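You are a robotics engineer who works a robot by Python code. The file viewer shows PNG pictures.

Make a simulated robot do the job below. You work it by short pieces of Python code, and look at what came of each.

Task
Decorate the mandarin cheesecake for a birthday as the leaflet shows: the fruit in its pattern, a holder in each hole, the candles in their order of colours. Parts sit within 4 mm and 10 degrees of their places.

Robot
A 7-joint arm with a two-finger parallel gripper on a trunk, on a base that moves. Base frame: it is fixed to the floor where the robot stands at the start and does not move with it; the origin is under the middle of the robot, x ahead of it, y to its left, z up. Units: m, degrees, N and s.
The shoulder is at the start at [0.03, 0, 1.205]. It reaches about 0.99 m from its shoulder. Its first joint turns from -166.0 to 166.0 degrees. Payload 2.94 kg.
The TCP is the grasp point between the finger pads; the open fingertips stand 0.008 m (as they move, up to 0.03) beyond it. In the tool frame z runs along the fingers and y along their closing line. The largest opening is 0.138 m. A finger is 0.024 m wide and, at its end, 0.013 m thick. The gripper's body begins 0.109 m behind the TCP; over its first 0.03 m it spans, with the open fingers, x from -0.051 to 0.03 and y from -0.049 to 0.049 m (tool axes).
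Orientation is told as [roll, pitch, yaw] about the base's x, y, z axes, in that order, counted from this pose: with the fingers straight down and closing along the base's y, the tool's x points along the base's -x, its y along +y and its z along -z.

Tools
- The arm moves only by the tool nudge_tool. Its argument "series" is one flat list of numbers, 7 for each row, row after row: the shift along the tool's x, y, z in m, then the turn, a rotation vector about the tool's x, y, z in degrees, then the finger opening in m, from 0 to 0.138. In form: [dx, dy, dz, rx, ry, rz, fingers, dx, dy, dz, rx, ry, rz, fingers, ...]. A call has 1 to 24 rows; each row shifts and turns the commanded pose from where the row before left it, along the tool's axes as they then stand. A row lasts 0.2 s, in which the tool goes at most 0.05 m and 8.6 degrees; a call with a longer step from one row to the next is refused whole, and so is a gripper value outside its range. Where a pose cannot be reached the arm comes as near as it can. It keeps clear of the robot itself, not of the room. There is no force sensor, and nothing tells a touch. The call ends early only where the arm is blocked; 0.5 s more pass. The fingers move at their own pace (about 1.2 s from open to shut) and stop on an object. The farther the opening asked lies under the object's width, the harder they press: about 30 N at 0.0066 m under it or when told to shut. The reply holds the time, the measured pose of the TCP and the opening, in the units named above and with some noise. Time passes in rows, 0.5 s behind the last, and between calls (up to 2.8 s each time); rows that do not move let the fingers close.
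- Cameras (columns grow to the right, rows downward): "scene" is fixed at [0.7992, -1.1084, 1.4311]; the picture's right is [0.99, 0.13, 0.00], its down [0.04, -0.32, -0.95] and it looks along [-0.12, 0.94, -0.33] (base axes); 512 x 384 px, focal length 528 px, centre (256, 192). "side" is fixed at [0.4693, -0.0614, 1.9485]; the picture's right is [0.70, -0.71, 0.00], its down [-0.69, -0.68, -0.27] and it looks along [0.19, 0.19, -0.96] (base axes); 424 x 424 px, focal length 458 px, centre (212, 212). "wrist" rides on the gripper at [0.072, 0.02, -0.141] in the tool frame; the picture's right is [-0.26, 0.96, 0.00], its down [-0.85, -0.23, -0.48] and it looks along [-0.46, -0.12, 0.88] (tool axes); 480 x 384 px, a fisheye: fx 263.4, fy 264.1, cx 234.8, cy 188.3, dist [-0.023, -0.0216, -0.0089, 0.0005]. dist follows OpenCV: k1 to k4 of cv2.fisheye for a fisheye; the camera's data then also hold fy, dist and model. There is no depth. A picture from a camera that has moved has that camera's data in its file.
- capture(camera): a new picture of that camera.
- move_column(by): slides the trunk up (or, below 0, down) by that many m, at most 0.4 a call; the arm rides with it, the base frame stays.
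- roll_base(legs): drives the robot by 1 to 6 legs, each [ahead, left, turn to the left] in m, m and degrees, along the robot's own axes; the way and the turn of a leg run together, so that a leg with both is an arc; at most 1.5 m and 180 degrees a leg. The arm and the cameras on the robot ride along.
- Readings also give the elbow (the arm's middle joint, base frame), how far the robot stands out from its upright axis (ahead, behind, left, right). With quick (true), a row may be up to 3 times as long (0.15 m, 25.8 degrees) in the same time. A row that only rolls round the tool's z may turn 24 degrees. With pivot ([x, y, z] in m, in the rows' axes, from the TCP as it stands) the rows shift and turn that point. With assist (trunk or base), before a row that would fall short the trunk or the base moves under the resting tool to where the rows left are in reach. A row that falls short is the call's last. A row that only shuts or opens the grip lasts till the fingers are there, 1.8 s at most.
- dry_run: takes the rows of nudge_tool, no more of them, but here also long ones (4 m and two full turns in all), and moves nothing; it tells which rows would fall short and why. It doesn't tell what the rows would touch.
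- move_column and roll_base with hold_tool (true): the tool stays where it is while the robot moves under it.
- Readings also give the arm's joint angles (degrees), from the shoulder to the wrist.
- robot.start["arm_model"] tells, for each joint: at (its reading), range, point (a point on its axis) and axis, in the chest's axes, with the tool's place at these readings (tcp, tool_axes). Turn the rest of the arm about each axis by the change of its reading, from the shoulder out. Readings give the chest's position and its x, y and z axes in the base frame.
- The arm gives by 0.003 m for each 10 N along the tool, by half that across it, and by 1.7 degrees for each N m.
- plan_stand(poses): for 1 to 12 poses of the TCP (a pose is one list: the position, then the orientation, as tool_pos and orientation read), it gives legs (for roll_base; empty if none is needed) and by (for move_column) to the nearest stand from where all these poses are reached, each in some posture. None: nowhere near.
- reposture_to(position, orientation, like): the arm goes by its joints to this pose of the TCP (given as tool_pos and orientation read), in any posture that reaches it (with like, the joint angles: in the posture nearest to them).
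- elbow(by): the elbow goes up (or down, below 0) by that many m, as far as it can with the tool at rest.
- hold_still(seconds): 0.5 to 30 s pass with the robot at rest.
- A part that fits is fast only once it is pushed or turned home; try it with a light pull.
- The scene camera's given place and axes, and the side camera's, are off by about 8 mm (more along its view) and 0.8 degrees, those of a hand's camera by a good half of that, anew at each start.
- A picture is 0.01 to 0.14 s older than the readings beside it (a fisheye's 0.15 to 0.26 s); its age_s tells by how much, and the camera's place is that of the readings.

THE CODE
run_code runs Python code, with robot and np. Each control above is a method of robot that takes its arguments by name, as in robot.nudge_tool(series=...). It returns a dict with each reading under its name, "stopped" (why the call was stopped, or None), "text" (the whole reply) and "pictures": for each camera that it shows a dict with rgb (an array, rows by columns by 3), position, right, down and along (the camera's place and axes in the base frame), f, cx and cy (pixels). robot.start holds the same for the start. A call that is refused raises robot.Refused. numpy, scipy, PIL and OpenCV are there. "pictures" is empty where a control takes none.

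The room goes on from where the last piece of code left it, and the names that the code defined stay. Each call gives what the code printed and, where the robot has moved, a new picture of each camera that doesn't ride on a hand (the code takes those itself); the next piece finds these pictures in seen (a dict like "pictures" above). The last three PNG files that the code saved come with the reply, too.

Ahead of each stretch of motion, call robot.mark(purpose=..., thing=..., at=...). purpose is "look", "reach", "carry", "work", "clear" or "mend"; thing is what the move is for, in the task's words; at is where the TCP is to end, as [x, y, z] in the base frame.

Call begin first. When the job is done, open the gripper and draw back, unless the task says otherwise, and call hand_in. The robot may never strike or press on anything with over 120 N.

Request:
begin()

```text
The code runs in /workdir/runs/start0.
time_s: 0.0
tool_pos: [0.399, 0.166, 1.1766]
orientation: [-0.1, 0.0, 0.0]
gripper_width: 0.1381
joint angles: [9.8, 7.3, 36.8, 108.1, -4.8, 66.1, 28.8]
elbow: [0.1057, 0.0084, 1.5605]
trunk travel left (down, up): [-0.425, 0.029]
robot x, y, heading: [0.0002, 0.0001, -0.1]
stands out: [0.45, 0.283, 0.283, 0.283]
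chest position: [0.0004, 0.0001, 1.2044]
chest axes: [[1.0, 0.0, 0.0], [0.0, 1.0, 0.0], [0.0, 0.0, 1.0]]
at 0 s; pictures: scene, side
```

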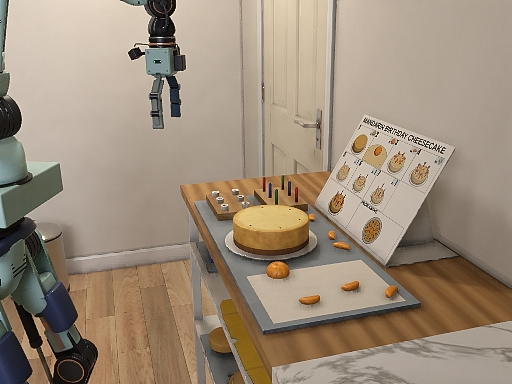

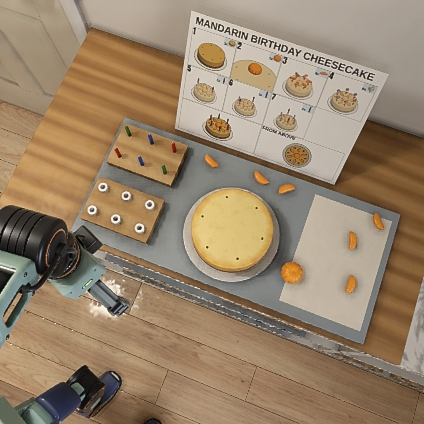

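```python
from PIL import Image
import cv2, os
print({k:v for k,v in robot.start.items() if k not in('pictures',)})
for k,p in robot.start['pictures'].items():
    print(k,{a:b for a,b in p.items() if a!='rgb'})
def save(img,name,box=None,s=1):
    im=Image.fromarray(np.asarray(img).astype(np.uint8))
    if box: im=im.crop(box)
    im=im.resize((int(im.width*s),int(im.height*s)),Image.LANCZOS)
    im.save(name)
P=robot.start['pictures']
save(P['side']['rgb'],'a.png',(170,0,400,190),5)
save(P['scene']['rgb'],'b.png',(300,105,470,275),6)
save(P['side']['rgb'],'c.png',(60,100,410,350),3.5)
```

```text
{'stopped': None, 'text': 'time_s: 0.0\ntool_pos: [0.399, 0.166, 1.1766]\norientation: [-0.1, 0.0, 0.0]\ngripper_width: 0.1381\njoint angles: [9.8, 7.3, 36.8, 108.1, -4.8, 66.1, 28.8]\nelbow: [0.1057, 0.0084, 1.5605]\ntrunk travel left (down, up): [-0.425, 0.029]\nrobot x, y, heading: [0.0002, 0.0001, -0.1]\nstands out: [0.45, 0.283, 0.283, 0.283]\nchest position: [0.0004, 0.0001, 1.2044]\nchest axes: [[1.0, 0.0, 0.0], [0.0, 1.0, 0.0], [0.0, 0.0, 1.0]]', 'time_s': 0.0, 'tool_pos': [0.399, 0.166, 1.1766], 'orientation': [-0.1, 0.0, 0.0], 'gripper_width': 0.1381, 'joint angles': [9.8, 7.3, 36.8, 108.1, -4.8, 66.1, 28.8], 'elbow': [0.1057, 0.0084, 1.5605], 'trunk travel left (down, up)': [-0.425, 0.029], 'robot x, y, heading': [0.0002, 0.0001, -0.1], 'stands out': [0.45, 0.283, 0.283, 0.283], 'chest position': [0.0004, 0.0001, 1.2044], 'chest axes': [[1.0, 0.0, 0.0], [0.0, 1.0, 0.0], [0.0, 0.0, 1.0]], 'arm_model': {'at': [9.8, 7.29, 36.84, 108.08, -4.77, 66.13, 28.76], 'range': [[-164.0, 164.0], [-84.0, 118.0], [-147.0, 147.0], [2.0, 147.0], [-164.0, 164.0], [-115.0, 115.0], [-172.0, 172.0]], 'point': [[0.03, 0.0, -0.14], [0.03, 0.0, 0.0], [0.0435, -0.0023, 0.1071], [0.1052, 0.0078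, 0.3536], [0.2085, 0.0612, 0.3395], [0.3993, 0.1659, 0.2433], [0.3994, 0.166, 0.1733]], 'axis': [[0.0, 0.0, -1.0], [0.1702, 0.9854, 0.0], [0.125, -0.0216, 0.9919], [-0.4499, 0.8898, 0.076], [0.8019, 0.44, -0.4043], [-0.481, 0.8767, 0.0], [0.0003, 0.0002, -1.0]], 'slides': [False, False, False, False, False, False, False], 'tcp': [0.3994, 0.166, -0.0287], 'tool_axes': [[-1.0, 0.0001, -0.0003], [0.0001, 1.0, 0.0002], [0.0003, 0.0002, -1.0]]}}
scene {'position': array([ 0.7992, -1.1084,  1.4311]), 'right': array([0.992 , 0.1266, 0.    ]), 'down': array([ 0.0412, -0.3229, -0.9455]), 'along': array([-0.1197,  0.9379, -0.3255]), 'f': 527.5, 'cx': 256.0, 'cy': 192.0, 'age_s': 0.07}
wrist {'position': array([0.3275, 0.1853, 1.318 ]), 'right': array([0.2616, 0.9651, 0.0015]), 'down': array([ 0.8491, -0.2308,  0.4752]), 'along': array([ 0.459, -0.123, -0.88 ]), 'f': 263.4, 'cx': 234.8, 'cy': 188.3, 'fy': 264.1, 'dist': array([-0.023 , -0.0216, -0.0089,  0.0005]), 'model': 'fisheye', 'age_s': 0.24}
side {'position': array([ 0.4693, -0.0614,  1.9485]), 'right': array([ 0.7013, -0.7129,  0.    ]), 'down': array([-0.6868, -0.6757, -0.2679]), 'along': array([ 0.191 ,  0.1879, -0.9634]), 'f': 458.1, 'cx': 212.0, 'cy': 212.0, 'age_s': 0.071}
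at 0 s; pictures: a.png, b.png, c.png
```

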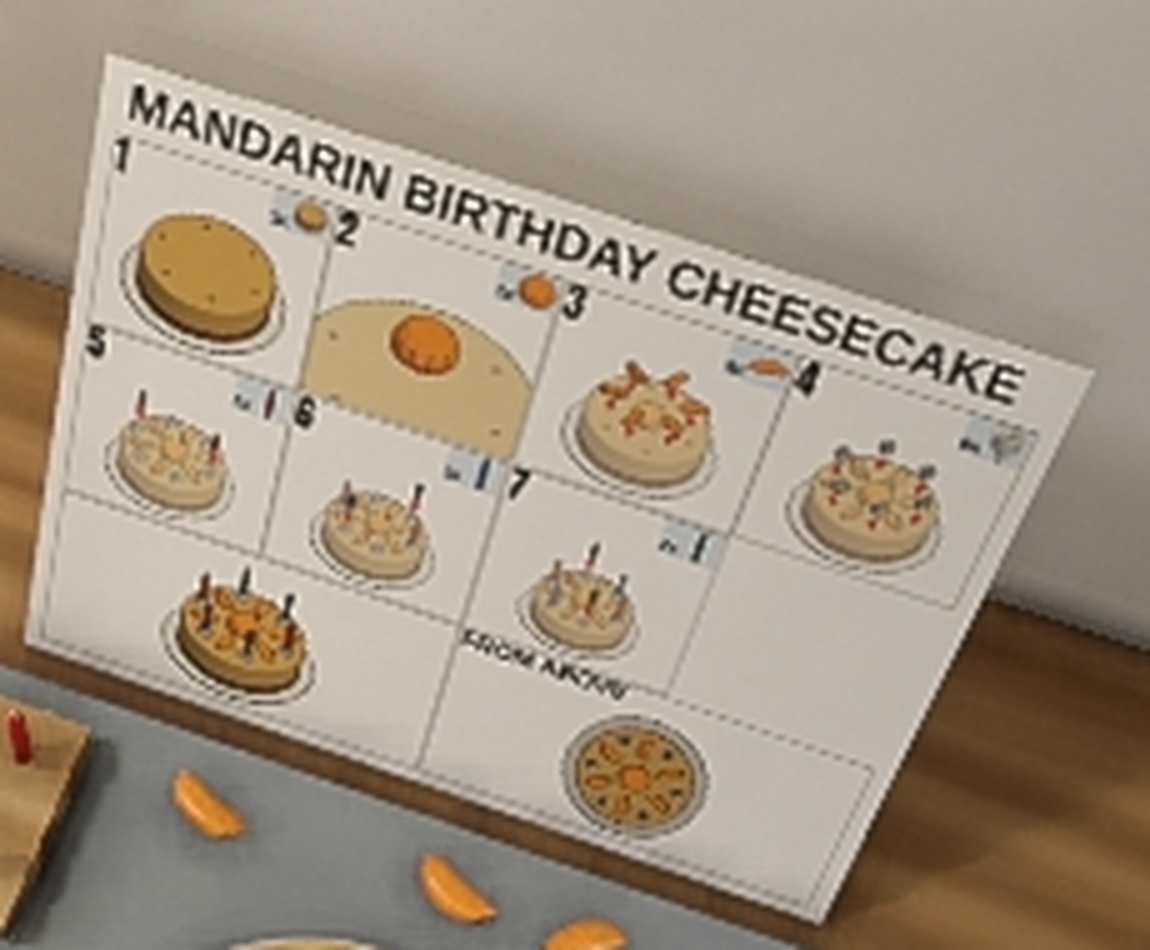

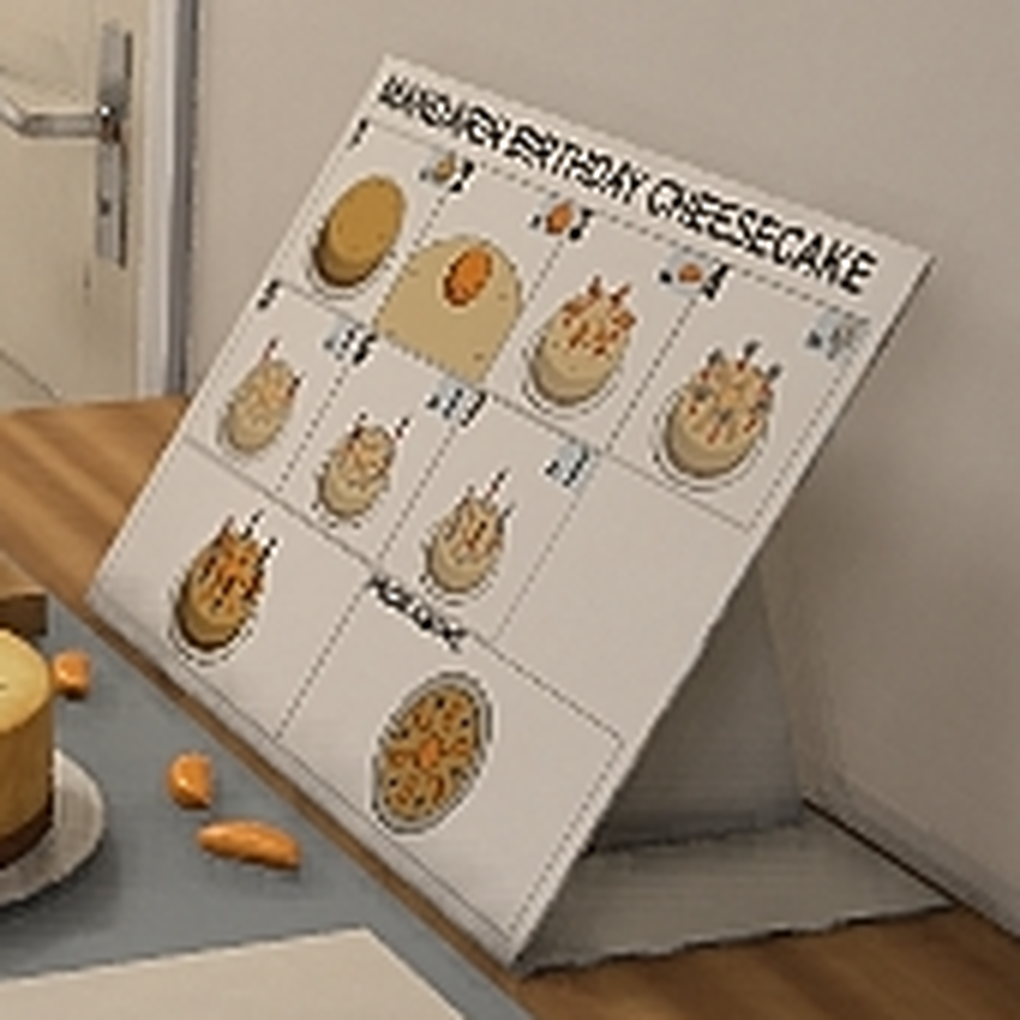

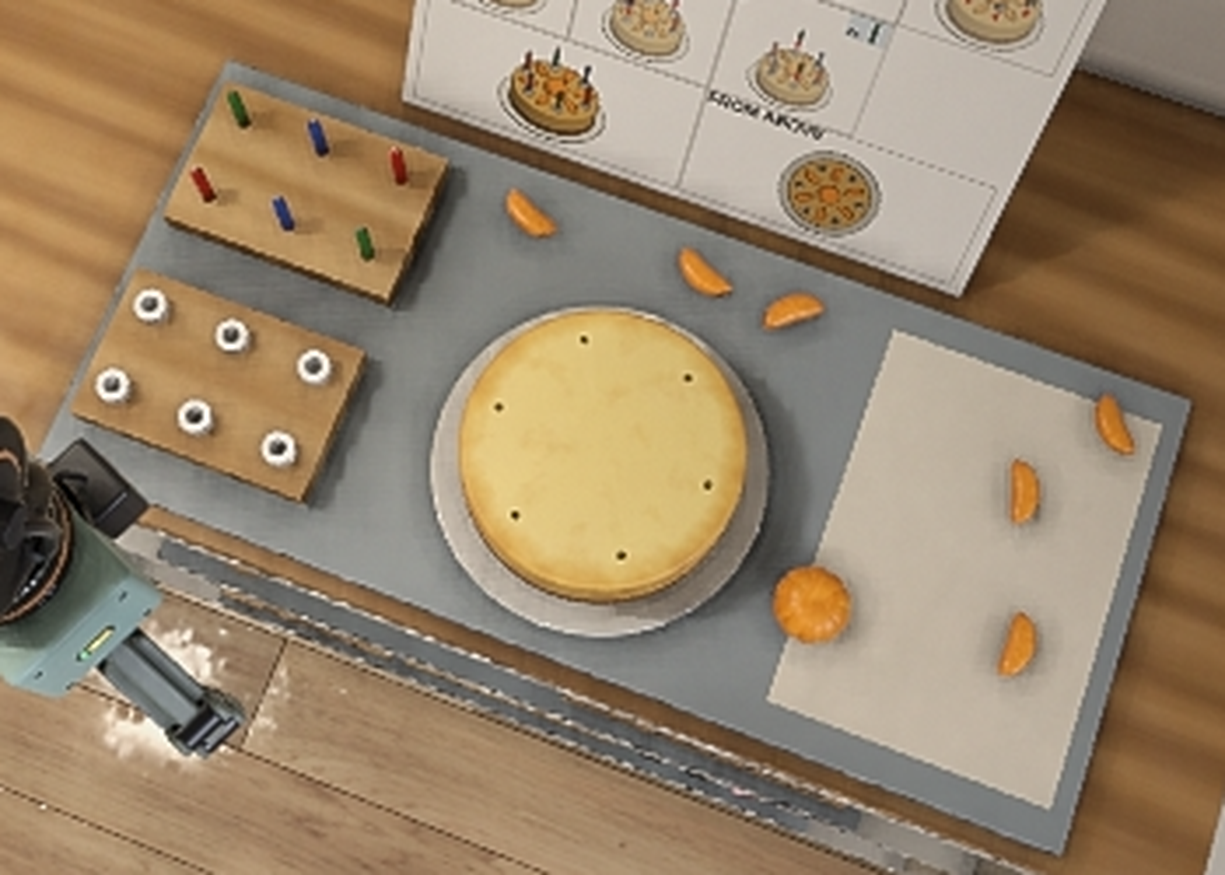

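```python
def cap(cam,n=1):
    acc=None
    for i in range(n):
        r=robot.capture(camera=cam); p=r['pictures'][cam]
        a=np.asarray(p['rgb']).astype(float)
        acc=a if acc is None else acc+a
    p=dict(p); p['rgb']=acc/n; p['r']={k:v for k,v in r.items() if k!='pictures'}
    return p
S0=cap('side',8); C0=cap('scene',8); W0=cap('wrist',4)
print(W0['r'])
save(W0['rgb'],'a.png',None,2.5)
save(S0['rgb'],'b.png',(272,132,322,178),20)
save(C0['rgb'],'c.png',(190,160,420,340),5)
```

```text
{'stopped': None, 'text': 'taken', 'taken': ''}
at 0 s; pictures: a.png, b.png, c.png
```

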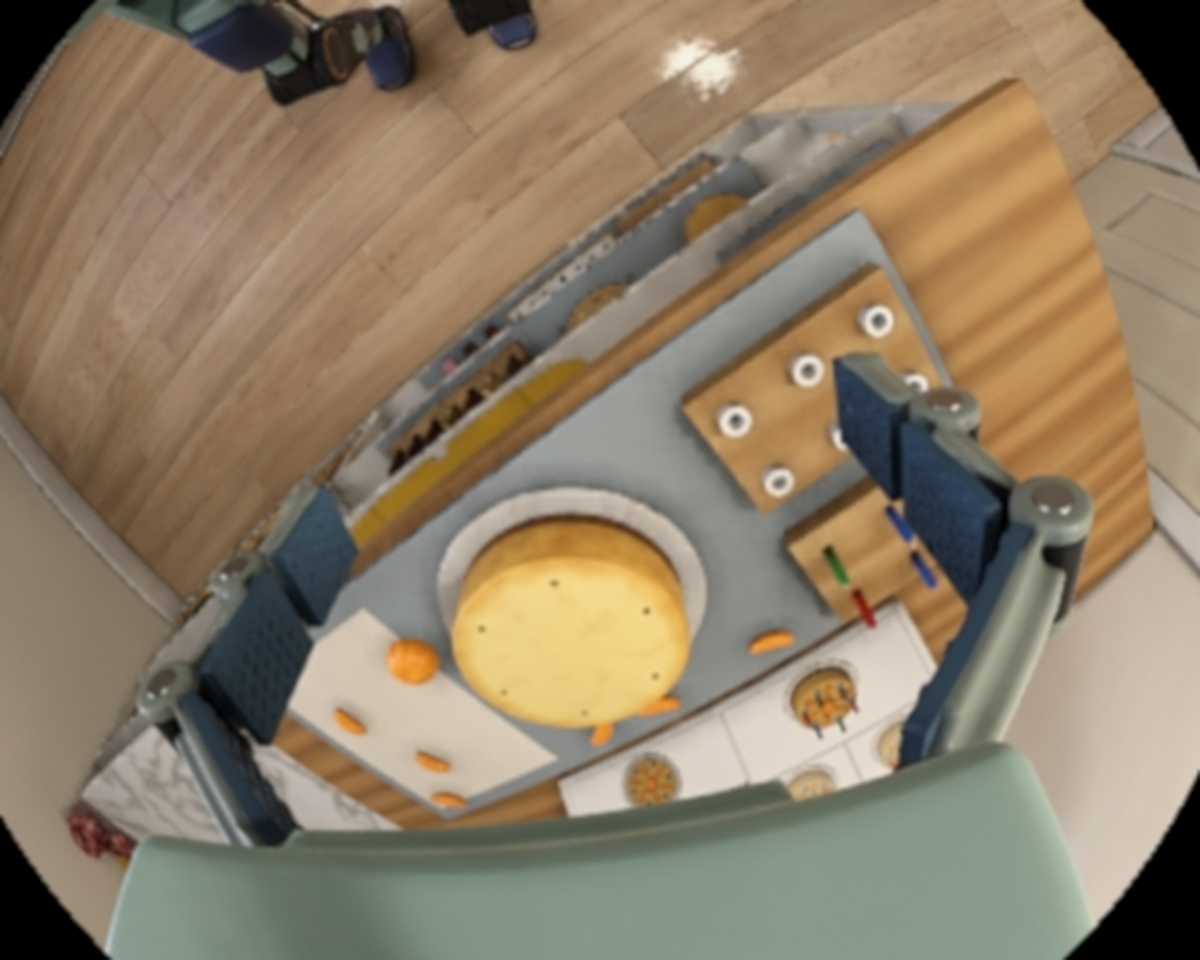

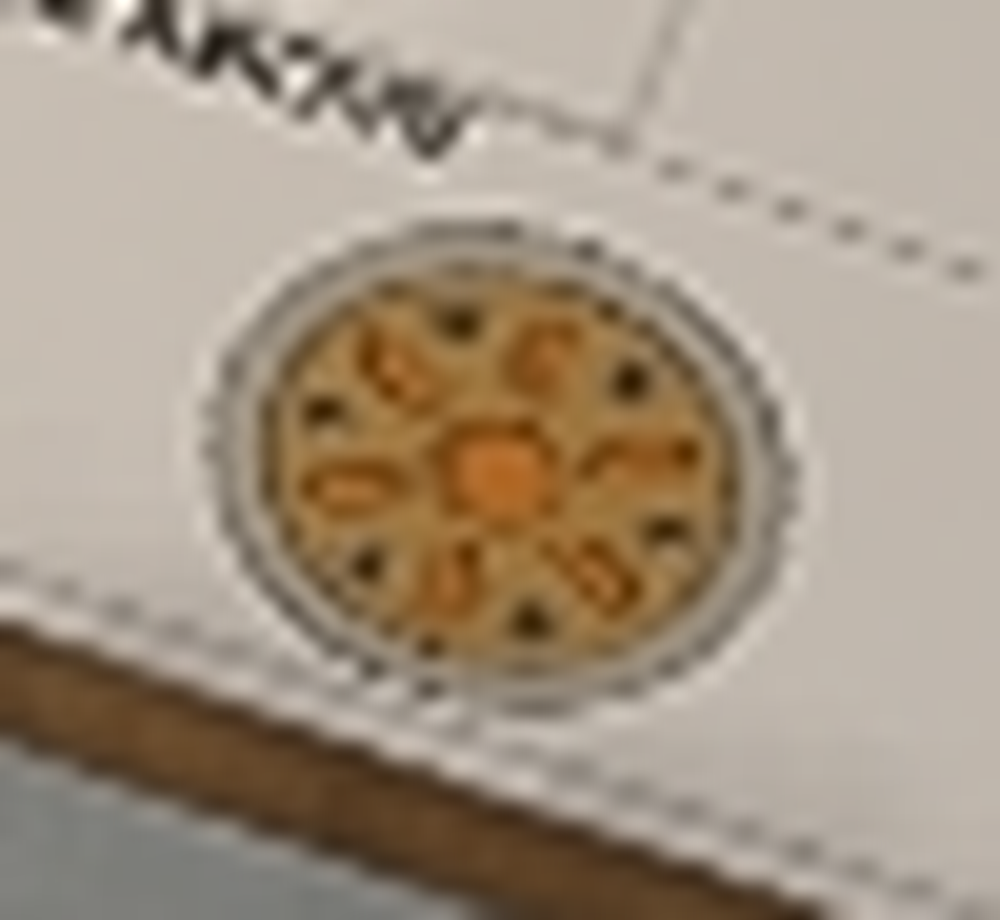

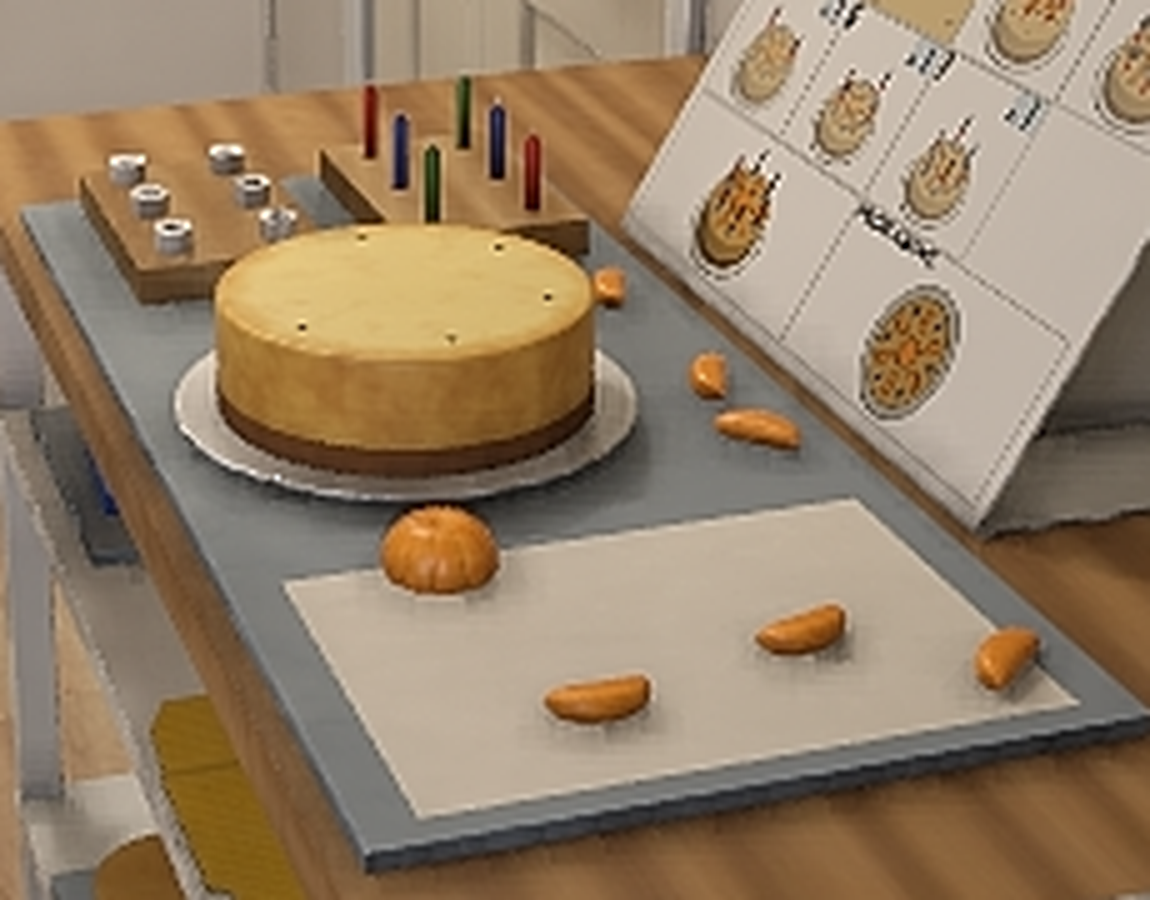

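```python
from scipy.spatial.transform import Rotation as Rot
from scipy.optimize import least_squares
np.set_printoptions(precision=4,suppress=True,linewidth=160)
def Rc(p):
    M=np.array([p['right'],p['down'],p['along']],float).T
    u,s,vt=np.linalg.svd(M); return u@vt
def proj(p,X):
    X=np.atleast_2d(X); q=(X-p['position'])@Rc(p)
    if p.get('model')=='fisheye':
        r=np.hypot(q[:,0],q[:,1]); th=np.arctan2(r,q[:,2]); k=p['dist']
        td=th*(1+k[0]*th**2+k[1]*th**4+k[2]*th**6+k[3]*th**8)
        return np.c_[p['cx']+p['f']*td*q[:,0]/np.maximum(r,1e-12),p['cy']+p['fy']*td*q[:,1]/np.maximum(r,1e-12)]
    return np.c_[p['cx']+p['f']*q[:,0]/q[:,2],p['cy']+p['f']*q[:,1]/q[:,2]]
def ray(p,uv):
    uv=np.atleast_2d(np.array(uv,float))
    if p.get('model')=='fisheye':
        a=(uv[:,0]-p['cx'])/p['f']; b=(uv[:,1]-p['cy'])/p['fy']; td=np.hypot(a,b); th=td.copy(); k=p['dist']
        for i in range(20):
            f=th*(1+k[0]*th**2+k[1]*th**4+k[2]*th**6+k[3]*th**8)-td
            th-=f/(1+3*k[0]*th**2+5*k[1]*th**4+7*k[2]*th**6+9*k[3]*th**8)
        s=np.sin(th)/np.maximum(td,1e-12); d=np.c_[a*s,b*s,np.cos(th)]
    else:
        d=np.c_[(uv[:,0]-p['cx'])/p['f'],(uv[:,1]-p['cy'])/p['f'],np.ones(len(uv))]
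        d/=np.linalg.norm(d,axis=1)[:,None]
    return d@Rc(p).T
def onz(p,uv,z):
    d=ray(p,uv); t=(z-p['position'][2])/d[:,2]
    return p['position']+d*t[:,None]
def tri(obs):
    A=np.zeros((3,3));b=np.zeros(3)
    for p,uv in obs:
        d=ray(p,uv)[0]; M=np.eye(3)-np.outer(d,d); A+=M;b+=M@p['position']
    return np.linalg.solve(A,b)
def adj(p,x):
    q=dict(p); R=Rot.from_rotvec(x[3:6]).as_matrix()@Rc(p)
    q['position']=p['position']+x[:3]; q['right'],q['down'],q['along']=R.T
    return q
# continuous pixel coords (pixel centre at +0.5)
sd=lambda u,v:(60+u/3.5,100+v/3.5); sc=lambda u,v:(190+u/5,160+v/5); wr=lambda u,v:(u/2.5,v/2.5)
O={'h0':[sd(584,340),sc(499,247),wr(655,677)],'h1':[sd(688,378),sc(548,297),wr(584,713)],'h2':[sd(708,485),sc(451,338),wr(504,692)],
'h3':[sd(621,555),sc(302,327),wr(482,629)],'h4':[sd(515,515),None,wr(555,583)],'h5':[sd(499,407),sc(362,237),wr(647,611)],
'A':[sd(150,304),sc(226,152),None],'B':[sd(232,335),sc(252,184),None],'C':[sd(314,367),sc(278,217),wr(779,482)],
'D':[sd(113,385),sc(127,163),wr(877,320)],'E':[sd(195,416),sc(150,193),wr(807,371)],'F':[sd(279,448),sc(174,228),wr(735,421)],
'p0':[sd(893,330),sc(856,499),wr(558,760)],'p1':[sd(1161,424),sc(1080,704),None],'p2':[sd(1051,807),sc(418,818),None],'p3':[sd(767,700),sc(284,582),wr(365,610)],
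'm0':[sd(1060,853),sc(365,855),None],'m1':[None,sc(20,210),wr(860,208)],
'l0':[sd(403,99),sc(622,220),wr(902,603)],'l1':[sd(960,296),sc(977,528),wr(558,778)],
'l2':[(170+107/5,54/5),(300+385/6,105+54/6),None],'l3':[(170+1095/5,373/5),(300+936/6,105+257/6),None],
'cg0':[sd(233,93),sc(464,77),None],'cb0':[sd(314,122),sc(497,103),None],'cr0':[sd(397,149),sc(533,136),None],
'cr1':[sd(197,170),sc(371,87),None],'cb1':[sd(278,199),sc(401,115),None],'cg1':[sd(362,230),sc(432,146),None],
}
cams=[S0,C0,W0]; names=list(O)
X0=np.array([tri([(c,o) for c,o in zip(cams,O[n]) if o is not None]) for n in names])
def res(x):
    cs=[adj(c,x[6*i:6*i+6]) for i,c in enumerate(cams)]; X=x[18:].reshape(-1,3); r=[]
    for j,n in enumerate(names):
        for c,o in zip(cs,O[n]):
            if o is not None: r+=list((proj(c,X[j])[0]-o)/0.5)
    for i,s in enumerate([1,1,.55]):
        r+=list(x[6*i:6*i+3]/(0.006*s))+list(x[6*i+3:6*i+6]/(np.radians(.6)*s))
    for g in (['h0','h1','h2','h3','h4','h5'],list('ABCDEF'),['p0','p1','p2','p3','m0','m1']):
        z=np.array([X[names.index(n),2] for n in g]); r+=list((z-z.mean())/0.0005)
    return np.array(r)
sol=least_squares(res,np.r_[np.zeros(18),X0.ravel()],loss='soft_l1')
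print(sol.cost); print(sol.x[:18].reshape(3,6)*[1e3,1e3,1e3,57.3,57.3,57.3])
PT=dict(zip(names,sol.x[18:].reshape(-1,3)))
for n,x0 in zip(names,X0): print(n,PT[n],x0)
S1,C1,W1=[adj(c,sol.x[6*i:6*i+6]) for i,c in enumerate(cams)]
H=np.array([PT['h%d'%i] for i in range(6)]); cc=H.mean(0); print(cc,np.linalg.norm(H-cc,axis=1),np.degrees(np.arctan2(*(H-cc)[:,1::-1].T)))
```

```text
11.326893499523319
[[-1.2048  1.2912  1.0177  0.1269  0.0827  0.1377]
 [-0.6926 -0.4837 -6.7475  0.2033  0.9654  0.262 ]
 [ 0.5739 -0.2366  1.1109 -0.0841 -0.1072 -0.0486]]
h0 [0.712  0.1369 0.9556] [0.7198 0.1366 0.951 ]
h1 [0.7402 0.071  0.9555] [0.7478 0.0701 0.9516]
h2 [0.6983 0.0145 0.9556] [0.7053 0.0131 0.952 ]
h3 [0.6275 0.0225 0.9555] [0.6343 0.0213 0.9512]
h4 [0.5987 0.0881 0.9555] [0.6035 0.0861 0.9448]
h5 [0.6414 0.1449 0.9555] [0.6488 0.1447 0.9504]
A [0.5321 0.3695 0.9236] [0.5419 0.3685 0.9195]
B [0.5564 0.3139 0.9236] [0.5662 0.3127 0.9198]
C [0.5799 0.2585 0.9236] [0.5875 0.2601 0.9165]
D [0.4766 0.3441 0.9236] [0.4834 0.3477 0.9147]
E [0.5012 0.2894 0.9237] [0.508  0.2916 0.9165]
F [0.5252 0.2345 0.9236] [0.5323 0.2359 0.9165]
p0 [0.8845 0.0022 0.8891] [0.8926 0.0007 0.8865]
p1 [ 0.9613 -0.1718  0.889 ] [ 0.9691 -0.1759  0.8932]
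p2 [ 0.7128 -0.2802  0.8892] [ 0.7207 -0.2833  0.8917]
p3 [ 0.6368 -0.1051  0.8892] [ 0.6431 -0.1069  0.8861]
m0 [ 0.6958 -0.3033  0.8889] [ 0.7036 -0.3058  0.8896]
m1 [0.4064 0.3566 0.889 ] [0.4137 0.3657 0.876 ]
l0 [0.7685 0.3724 0.8868] [0.778  0.3751 0.8804]
l1 [ 0.9372 -0.0139  0.8842] [ 0.9451 -0.0148  0.8791]
l2 [0.9048 0.4347 1.1448] [0.9127 0.4305 1.146 ]
l3 [1.0767 0.0482 1.1427] [1.0821 0.0431 1.1477]
cg0 [0.6702 0.429  0.9558] [0.6801 0.4269 0.9535]
cb0 [0.6941 0.3737 0.957 ] [0.7038 0.3712 0.9554]
cr0 [0.7195 0.3202 0.955 ] [0.7288 0.3174 0.954 ]
cr1 [0.6155 0.4047 0.9554] [0.6254 0.403  0.9525]
cb1 [0.6394 0.3508 0.9554] [0.6491 0.3487 0.9532]
cg1 [0.6632 0.2948 0.9556] [0.6727 0.2924 0.954 ]
[0.6697 0.0796 0.9555] [0.0712 0.071  0.0712 0.0711 0.0714 0.0711] [  53.5498   -6.9768  -66.3258 -126.4178  173.23    113.4135]
at 0 s; pictures: none, as the robot has not moved
```

```python
L0,L1,L2,L3=[PT[k] for k in('l0','l1','l2','l3')]
print(np.linalg.norm(L1-L0),np.linalg.norm(L3-L2),np.linalg.norm(L2-L0),np.linalg.norm(L3-L1))
lu=(L1-L0+L3-L2); lu/=np.linalg.norm(lu); lv=(L0-L2+L1-L3); lv-=lu*(lv@lu); lv/=np.linalg.norm(lv); print(lu,lv,np.cross(lv,lu))
def rect(p,o,eu,ev,u0,u1,v0,v1,ppm,interp=cv2.INTER_CUBIC):
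    us=np.arange(u0,u1,1/ppm)+.5/ppm; vs=np.arange(v0,v1,1/ppm)+.5/ppm
    U,V=np.meshgrid(us,vs); X=o+U.reshape(-1,1)*eu+V.reshape(-1,1)*ev
    uv=proj(p,X)-.5
    return np.clip(cv2.remap(np.asarray(p['rgb'],np.float32),uv[:,0].reshape(U.shape).astype(np.float32),uv[:,1].reshape(U.shape).astype(np.float32),interp),0,255)
a=rect(S1,L2,lu,lv,0,.425,0,.30,3000); save(a,'a.png')
b=rect(C1,L2,lu,lv,0,.425,0,.30,3000); save(b,'b.png')
c=np.hstack([rect(q,L2,lu,lv,.27,.36,.205,.295,5000) for q in(S1,C1,W1)]); save(c,'c.png')
```

```text
0.42157267100443924 0.42291993498540037 0.298309281744103 0.30021166956065487
[ 0.4032 -0.9151 -0.0056] [-0.4645 -0.1994 -0.8628] [-0.7884 -0.3505  0.5055]
at 0 s; pictures: a.png, b.png, c.png
```

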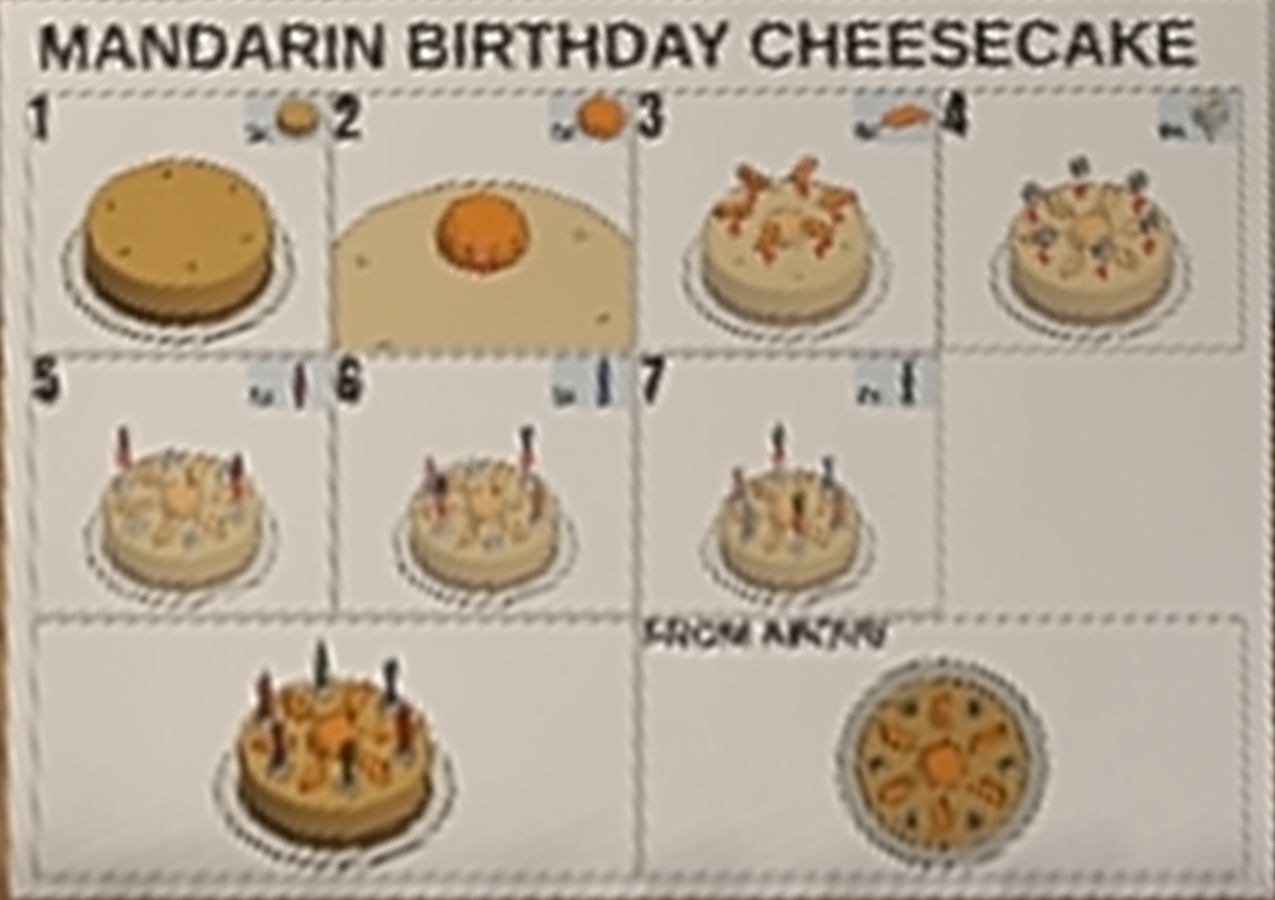

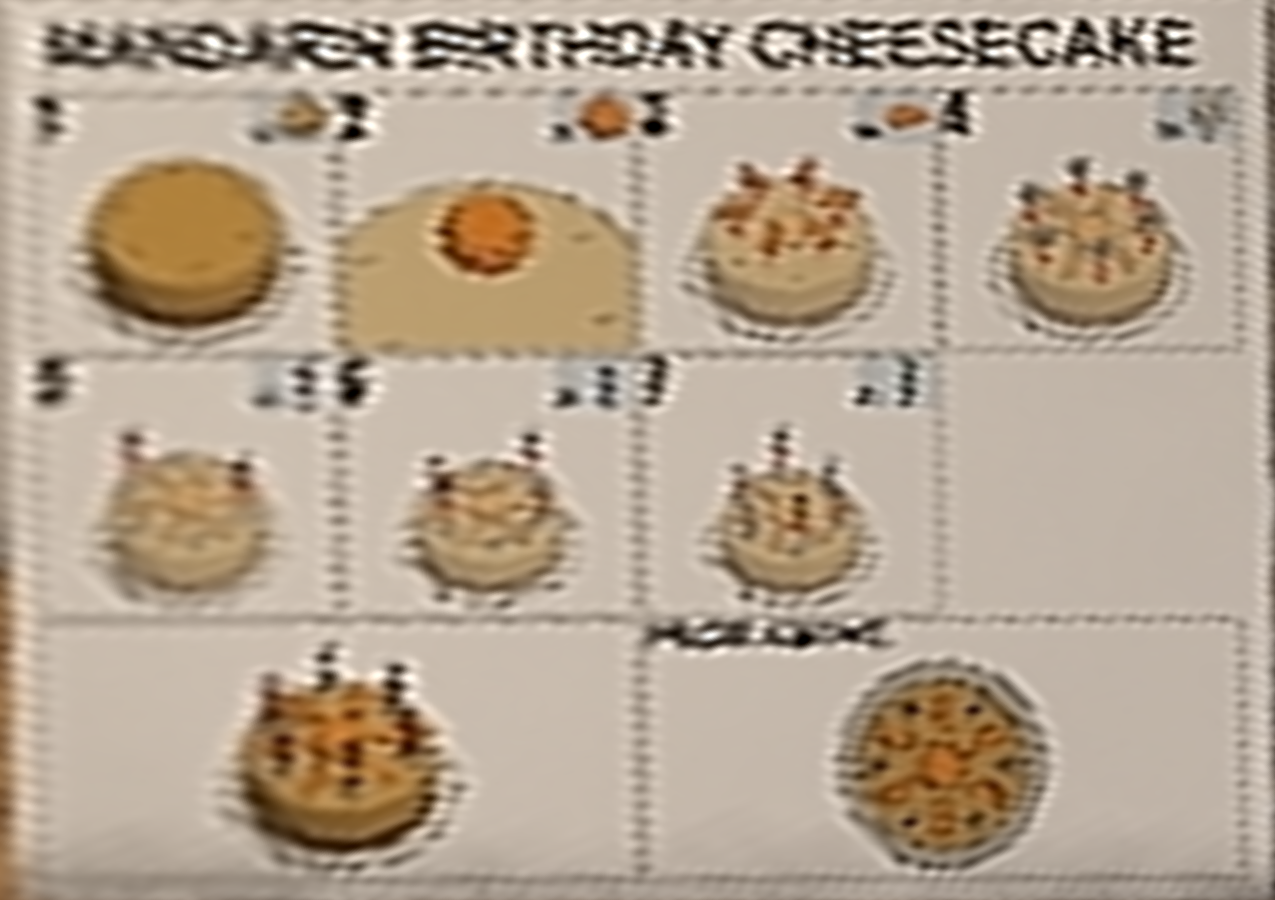

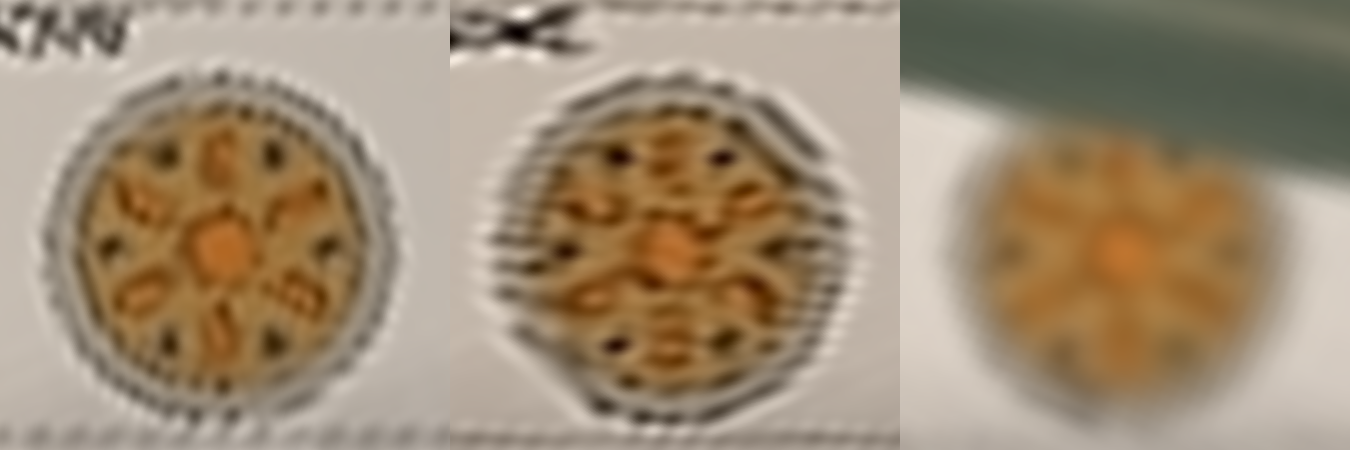

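```python
d=(PT['p1']-PT['p0'])+(PT['p2']-PT['p3'])+(PT['m0']-PT['m1']); TH=np.arctan2(d[1],d[0])+np.pi/2; print(np.degrees(TH))
EX=np.array([np.cos(TH),np.sin(TH),0]); EY=np.array([-np.sin(TH),np.cos(TH),0]); EZ=np.array([0,0,1.])
RT=np.c_[EX,EY,EZ]
toT=lambda X:np.asarray(X)@RT
toB=lambda X:np.asarray(X)@RT.T
for n in names: print(n,toT(PT[n]))
def top(p,z,x0,x1,y0,y1,ppm):
    # image: up = +x', left = +y'
    return rect(p,EZ*z,-EY,-EX,-y1,-y0,-x1,-x0,ppm)
def grid(img,x0,x1,y0,y1,ppm,step):
    im=np.ascontiguousarray(img.astype(np.uint8)); ov=im.copy()
    for x in np.arange(np.ceil(x0/step-1e-9)*step,x1,step):
        v=int(round((x1-x)*ppm)); cv2.line(ov,(0,v),(im.shape[1],v),(0,255,255),1); cv2.putText(im,'%.3f'%x,(2,v-2),0,.4,(255,0,0),1);cv2.putText(ov,'%.3f'%x,(2,v-2),0,.4,(255,0,0),1)
    for y in np.arange(np.ceil(y0/step-1e-9)*step,y1,step):
        u=int(round((y1-y)*ppm)); cv2.line(ov,(u,0),(u,im.shape[0]),(0,255,255),1); cv2.putText(im,'%.3f'%y,(u+2,12),0,.4,(255,0,0),1);cv2.putText(ov,'%.3f'%y,(u+2,12),0,.4,(255,0,0),1)
    return cv2.addWeighted(im,.65,ov,.35,0)
bx=(.42,.9,-.7,.2,1500)
save(grid(top(S1,.889,*bx),*bx,.05),'a.png')
save(grid(top(C1,.884,*bx),*bx,.05),'b.png')
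save(C0['rgb'],'c.png',(110,0,230,140),8)
def orange(p,thr=.55):
    a=p['rgb']; s=(a[...,0]-a[...,2])/(a[...,0]+1); h=(a[...,0]-a[...,1])/(a[...,0]+1)
    return (s>thr)&(h>.33)&(a[...,0]>90)
from scipy import ndimage as ndi
for p in (S1,C1):
    lab,n=ndi.label(orange(p))
    for i in range(1,n+1):
        v,u=np.nonzero(lab==i)
        if 30<len(u)<700:
            X=toT(onz(p,np.c_[u+.5,v+.5],.897)); m=X.mean(0)
            if .5<m[0]<.85 and -.56<m[1]<0:
                w,e=np.linalg.eigh(np.cov(X[:,:2].T)); print(len(u),(u.mean()+.5).round(1),(v.mean()+.5).round(1),m,4*np.sqrt(w),np.degrees(np.arctan2(e[1,1],e[0,1]))%180)
    print()
```

```text
23.66675212383194
h0 [ 0.7071 -0.1604  0.9556]
h1 [ 0.7064 -0.2321  0.9555]
h2 [ 0.6453 -0.267   0.9556]
h3 [ 0.5837 -0.2313  0.9555]
h4 [ 0.5837 -0.1597  0.9555]
h5 [ 0.6456 -0.1247  0.9555]
A [0.6356 0.1249 0.9236]
B [0.6356 0.0642 0.9236]
C [0.6349 0.004  0.9236]
D [0.5747 0.1238 0.9236]
E [0.5752 0.0638 0.9237]
F [0.5751 0.004  0.9236]
p0 [ 0.811  -0.3531  0.8891]
p1 [ 0.8115 -0.5433  0.889 ]
p2 [ 0.5404 -0.5428  0.8892]
p3 [ 0.541  -0.3519  0.8892]
m0 [ 0.5155 -0.5571  0.8889]
m1 [0.5153 0.1634 0.889 ]
l0 [0.8534 0.0326 0.8868]
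l1 [ 0.8528 -0.3889  0.8842]
l2 [1.0032 0.0349 1.1448]
l3 [ 1.0055 -0.388   1.1427]
cg0 [0.7861 0.1238 0.9558]
cb0 [0.7857 0.0636 0.957 ]
cr0 [0.7875 0.0044 0.955 ]
cr1 [0.7262 0.1236 0.9554]
cb1 [0.7264 0.0646 0.9554]
cg1 [0.7258 0.0038 0.9556]
59 211.8 162.0 [ 0.7965 -0.089   0.897 ] [0.0154 0.038 ] 64.15487142978695
67 261.0 178.8 [ 0.7984 -0.2165  0.897 ] [0.0166 0.0366] 62.06956967374821
57 286.4 187.9 [ 0.7983 -0.2817  0.897 ] [0.0127 0.0381] 127.30300907622396
97 377.8 221.8 [ 0.7955 -0.5107  0.897 ] [0.0192 0.0389] 41.28981821480406
87 352.4 240.4 [ 0.7307 -0.4671  0.897 ] [0.0169 0.04  ] 12.493970484342867
307 291.8 272.2 [ 0.609  -0.3582  0.897 ] [0.0455 0.0496] 143.82732823433312
90 350.9 284.1 [ 0.6314 -0.4927  0.897 ] [0.0164 0.0393] 175.57607771073955

72 302.3 232.3 [ 0.7344 -0.1789  0.897 ] [0.0211 0.1183] 65.33893420062383
34 331.9 235.6 [ 0.7967 -0.2222  0.897 ] [0.0155 0.0492] 64.5044082839112
59 342.1 245.9 [ 0.7945 -0.2862  0.897 ] [0.028  0.0392] 131.96481744438123
278 278.2 270.8 [ 0.6092 -0.3611  0.897 ] [0.0491 0.0791] 68.2306372250271
96 351.1 286.1 [ 0.7288 -0.4709  0.897 ] [0.0219 0.0482] 25.91971153630459
86 391.2 291.5 [ 0.7948 -0.5148  0.897 ] [0.0178 0.0508] 46.124035303030894
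116 310.3 299.9 [ 0.6298 -0.4963  0.897 ] [0.0254 0.0437] 8.884510042474318
at 0 s; pictures: a.png, b.png, c.png
```

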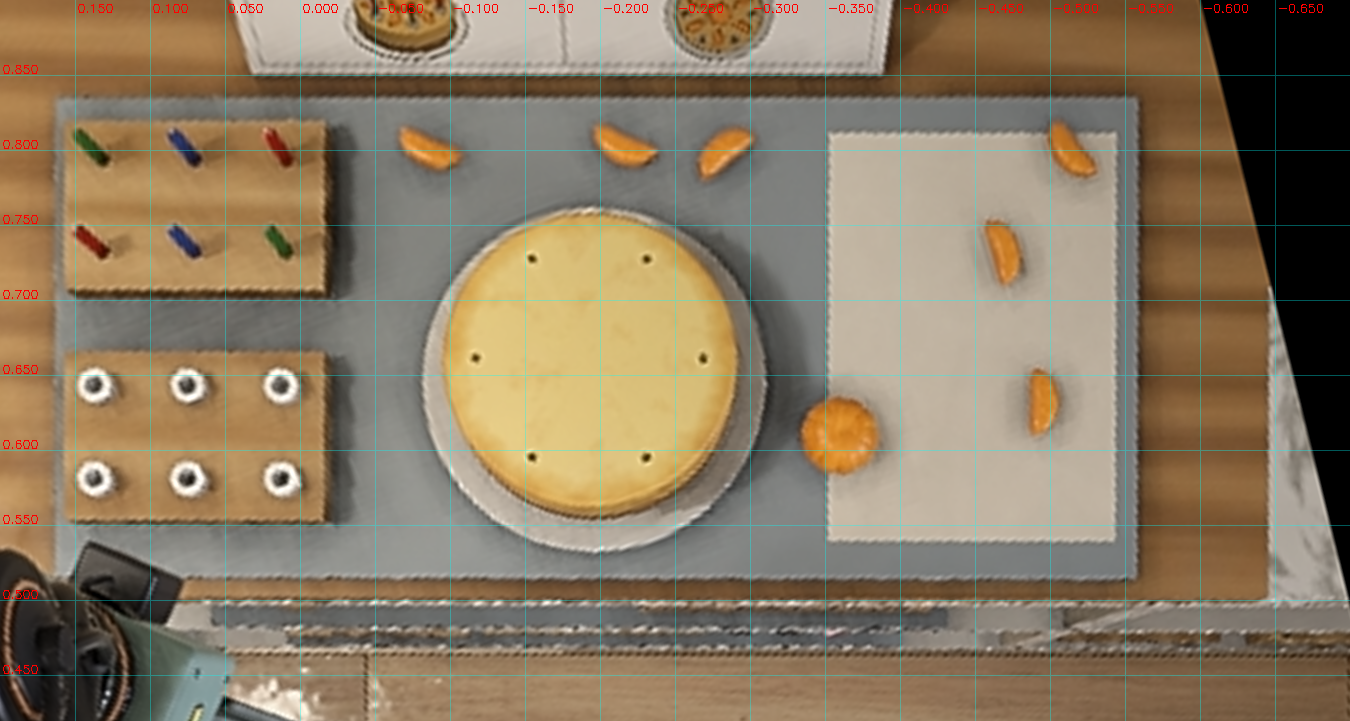

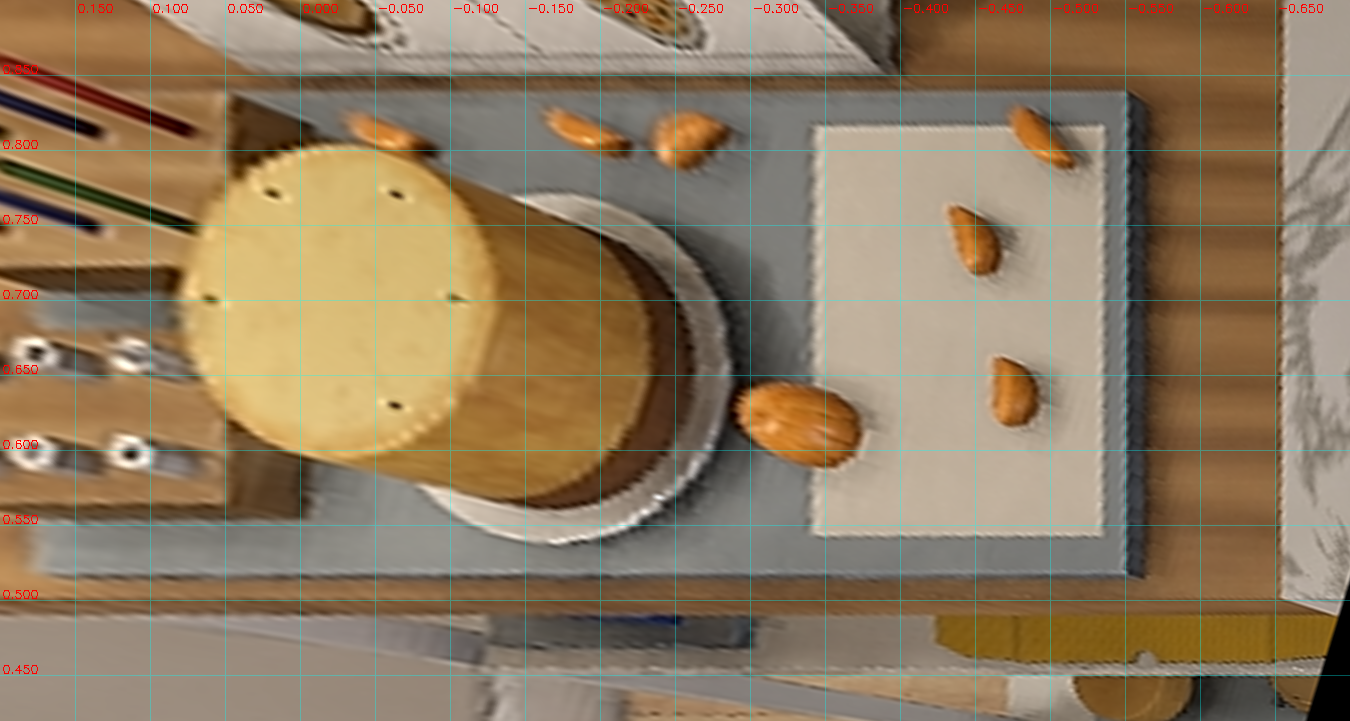

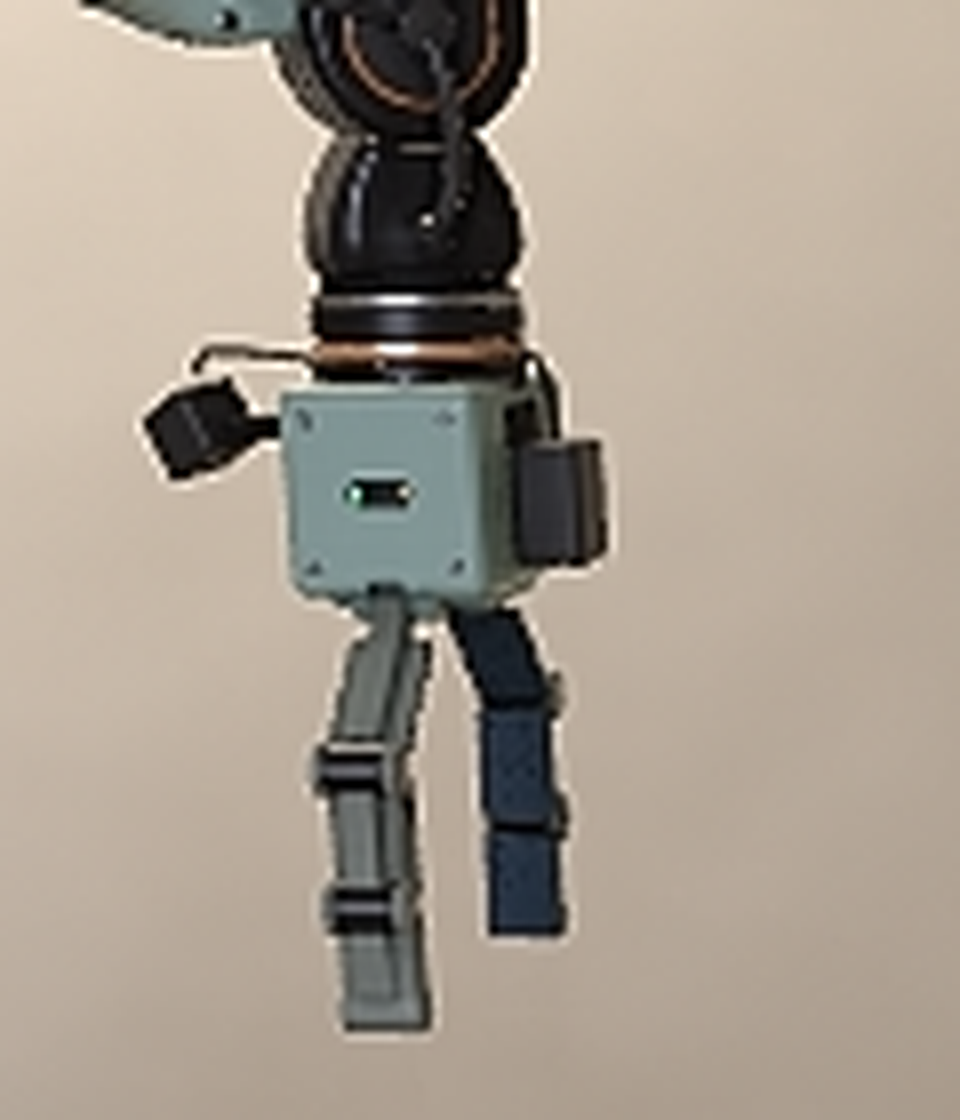

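```python
THd=np.degrees(TH)
def pose(xt,yaw): return list(map(float,toB(xt)))+[0.,0.,float(yaw+THd)]
ps=[pose([.7955,-.511,.92],-50),pose([.786,.124,.96],0),pose([.575,.004,.94],0),pose([.645,-.196,1.05],0),pose([.609,-.358,.92],0),pose([.584,-.16,.99],-60),pose([.786,.124,1.06],0)]
r=robot.plan_stand(poses=ps); print(r['text'])
tb=toB([.175,-.2,0]); print(tb)
th=TH; V=np.array([[np.sin(th),-(1-np.cos(th))],[1-np.cos(th),np.sin(th)]])/th
leg=np.linalg.solve(V,tb[:2]); print(leg)
```

```text
legs: None
by: None
[ 0.2406 -0.1129  0.    ]
[ 0.2138 -0.161 ]
at 0 s; pictures: scene, side
```

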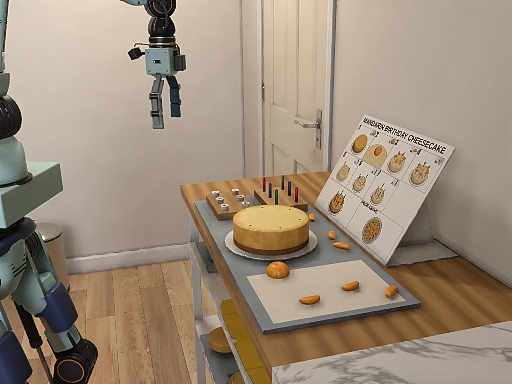

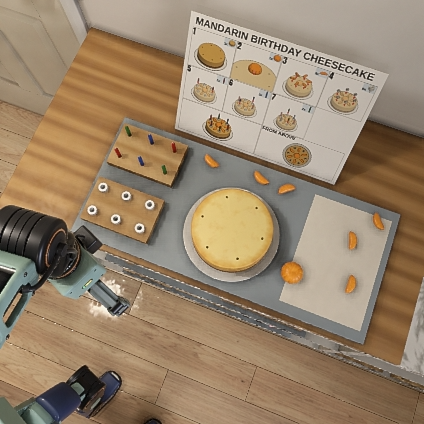

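```python
for i,p in enumerate(ps):
    r=robot.plan_stand(poses=[p]); print(i,r['text'].replace('\n',' '))
for sub in ([0,2,3,4,5],[1,2,3,5,6],[0,1]):
    r=robot.plan_stand(poses=[ps[i] for i in sub]); print(sub,r['text'].replace('\n',' '))
for rad in (.62,.65,.67,.69,.71):
  for z in (.92,1.06):
    tgt=np.array([.03+rad,0,z]); d=tgt-np.array([.3994,.166,1.1757])
    r=robot.dry_run(series=[-d[0],d[1],-d[2],0,0,0,.138]); print(rad,z,r['text'].replace('\n',' '))
```

```text
0 legs: [[0.375, -0.375, 0.0]] by: 0.0
1 legs: [[0.15, 0.15, 0.0]] by: 0.0
2 legs: [] by: 0.0
3 legs: [[0.15, 0.0, 0.0]] by: 0.0
4 legs: [[0.15, 0.0, 0.0]] by: 0.0
5 legs: [] by: 0.0
6 legs: [[0.15, 0.15, 0.0]] by: 0.0
[0, 2, 3, 4, 5] legs: [[0.3, -0.225, 0.0]] by: 0.0
[1, 2, 3, 5, 6] legs: [[0.15, 0.15, 0.0]] by: 0.0
[0, 1] legs: None by: None
0.62 0.92 every row is in reach
0.62 1.06 every row is in reach
0.65 0.92 every row is in reach
0.65 1.06 every row is in reach
0.67 0.92 every row is in reach
0.67 1.06 every row is in reach
0.69 0.92 every row is in reach
0.69 1.06 every row is in reach
0.71 0.92 every row is in reach
0.71 1.06 would fall short: row 1 (row 1: the arm is stretched; short by 0.01 m and 0.0 degrees; no clear posture reaches the last pose from here; it does with the base 0.1 m ahead and 0.0 to the left; it does with the tool turned by [0.0, -15.0, 0.0] degrees about the base axes; with assist the robot looks for a place from which the rows are in reach)
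at 0 s; pictures: scene, side
```

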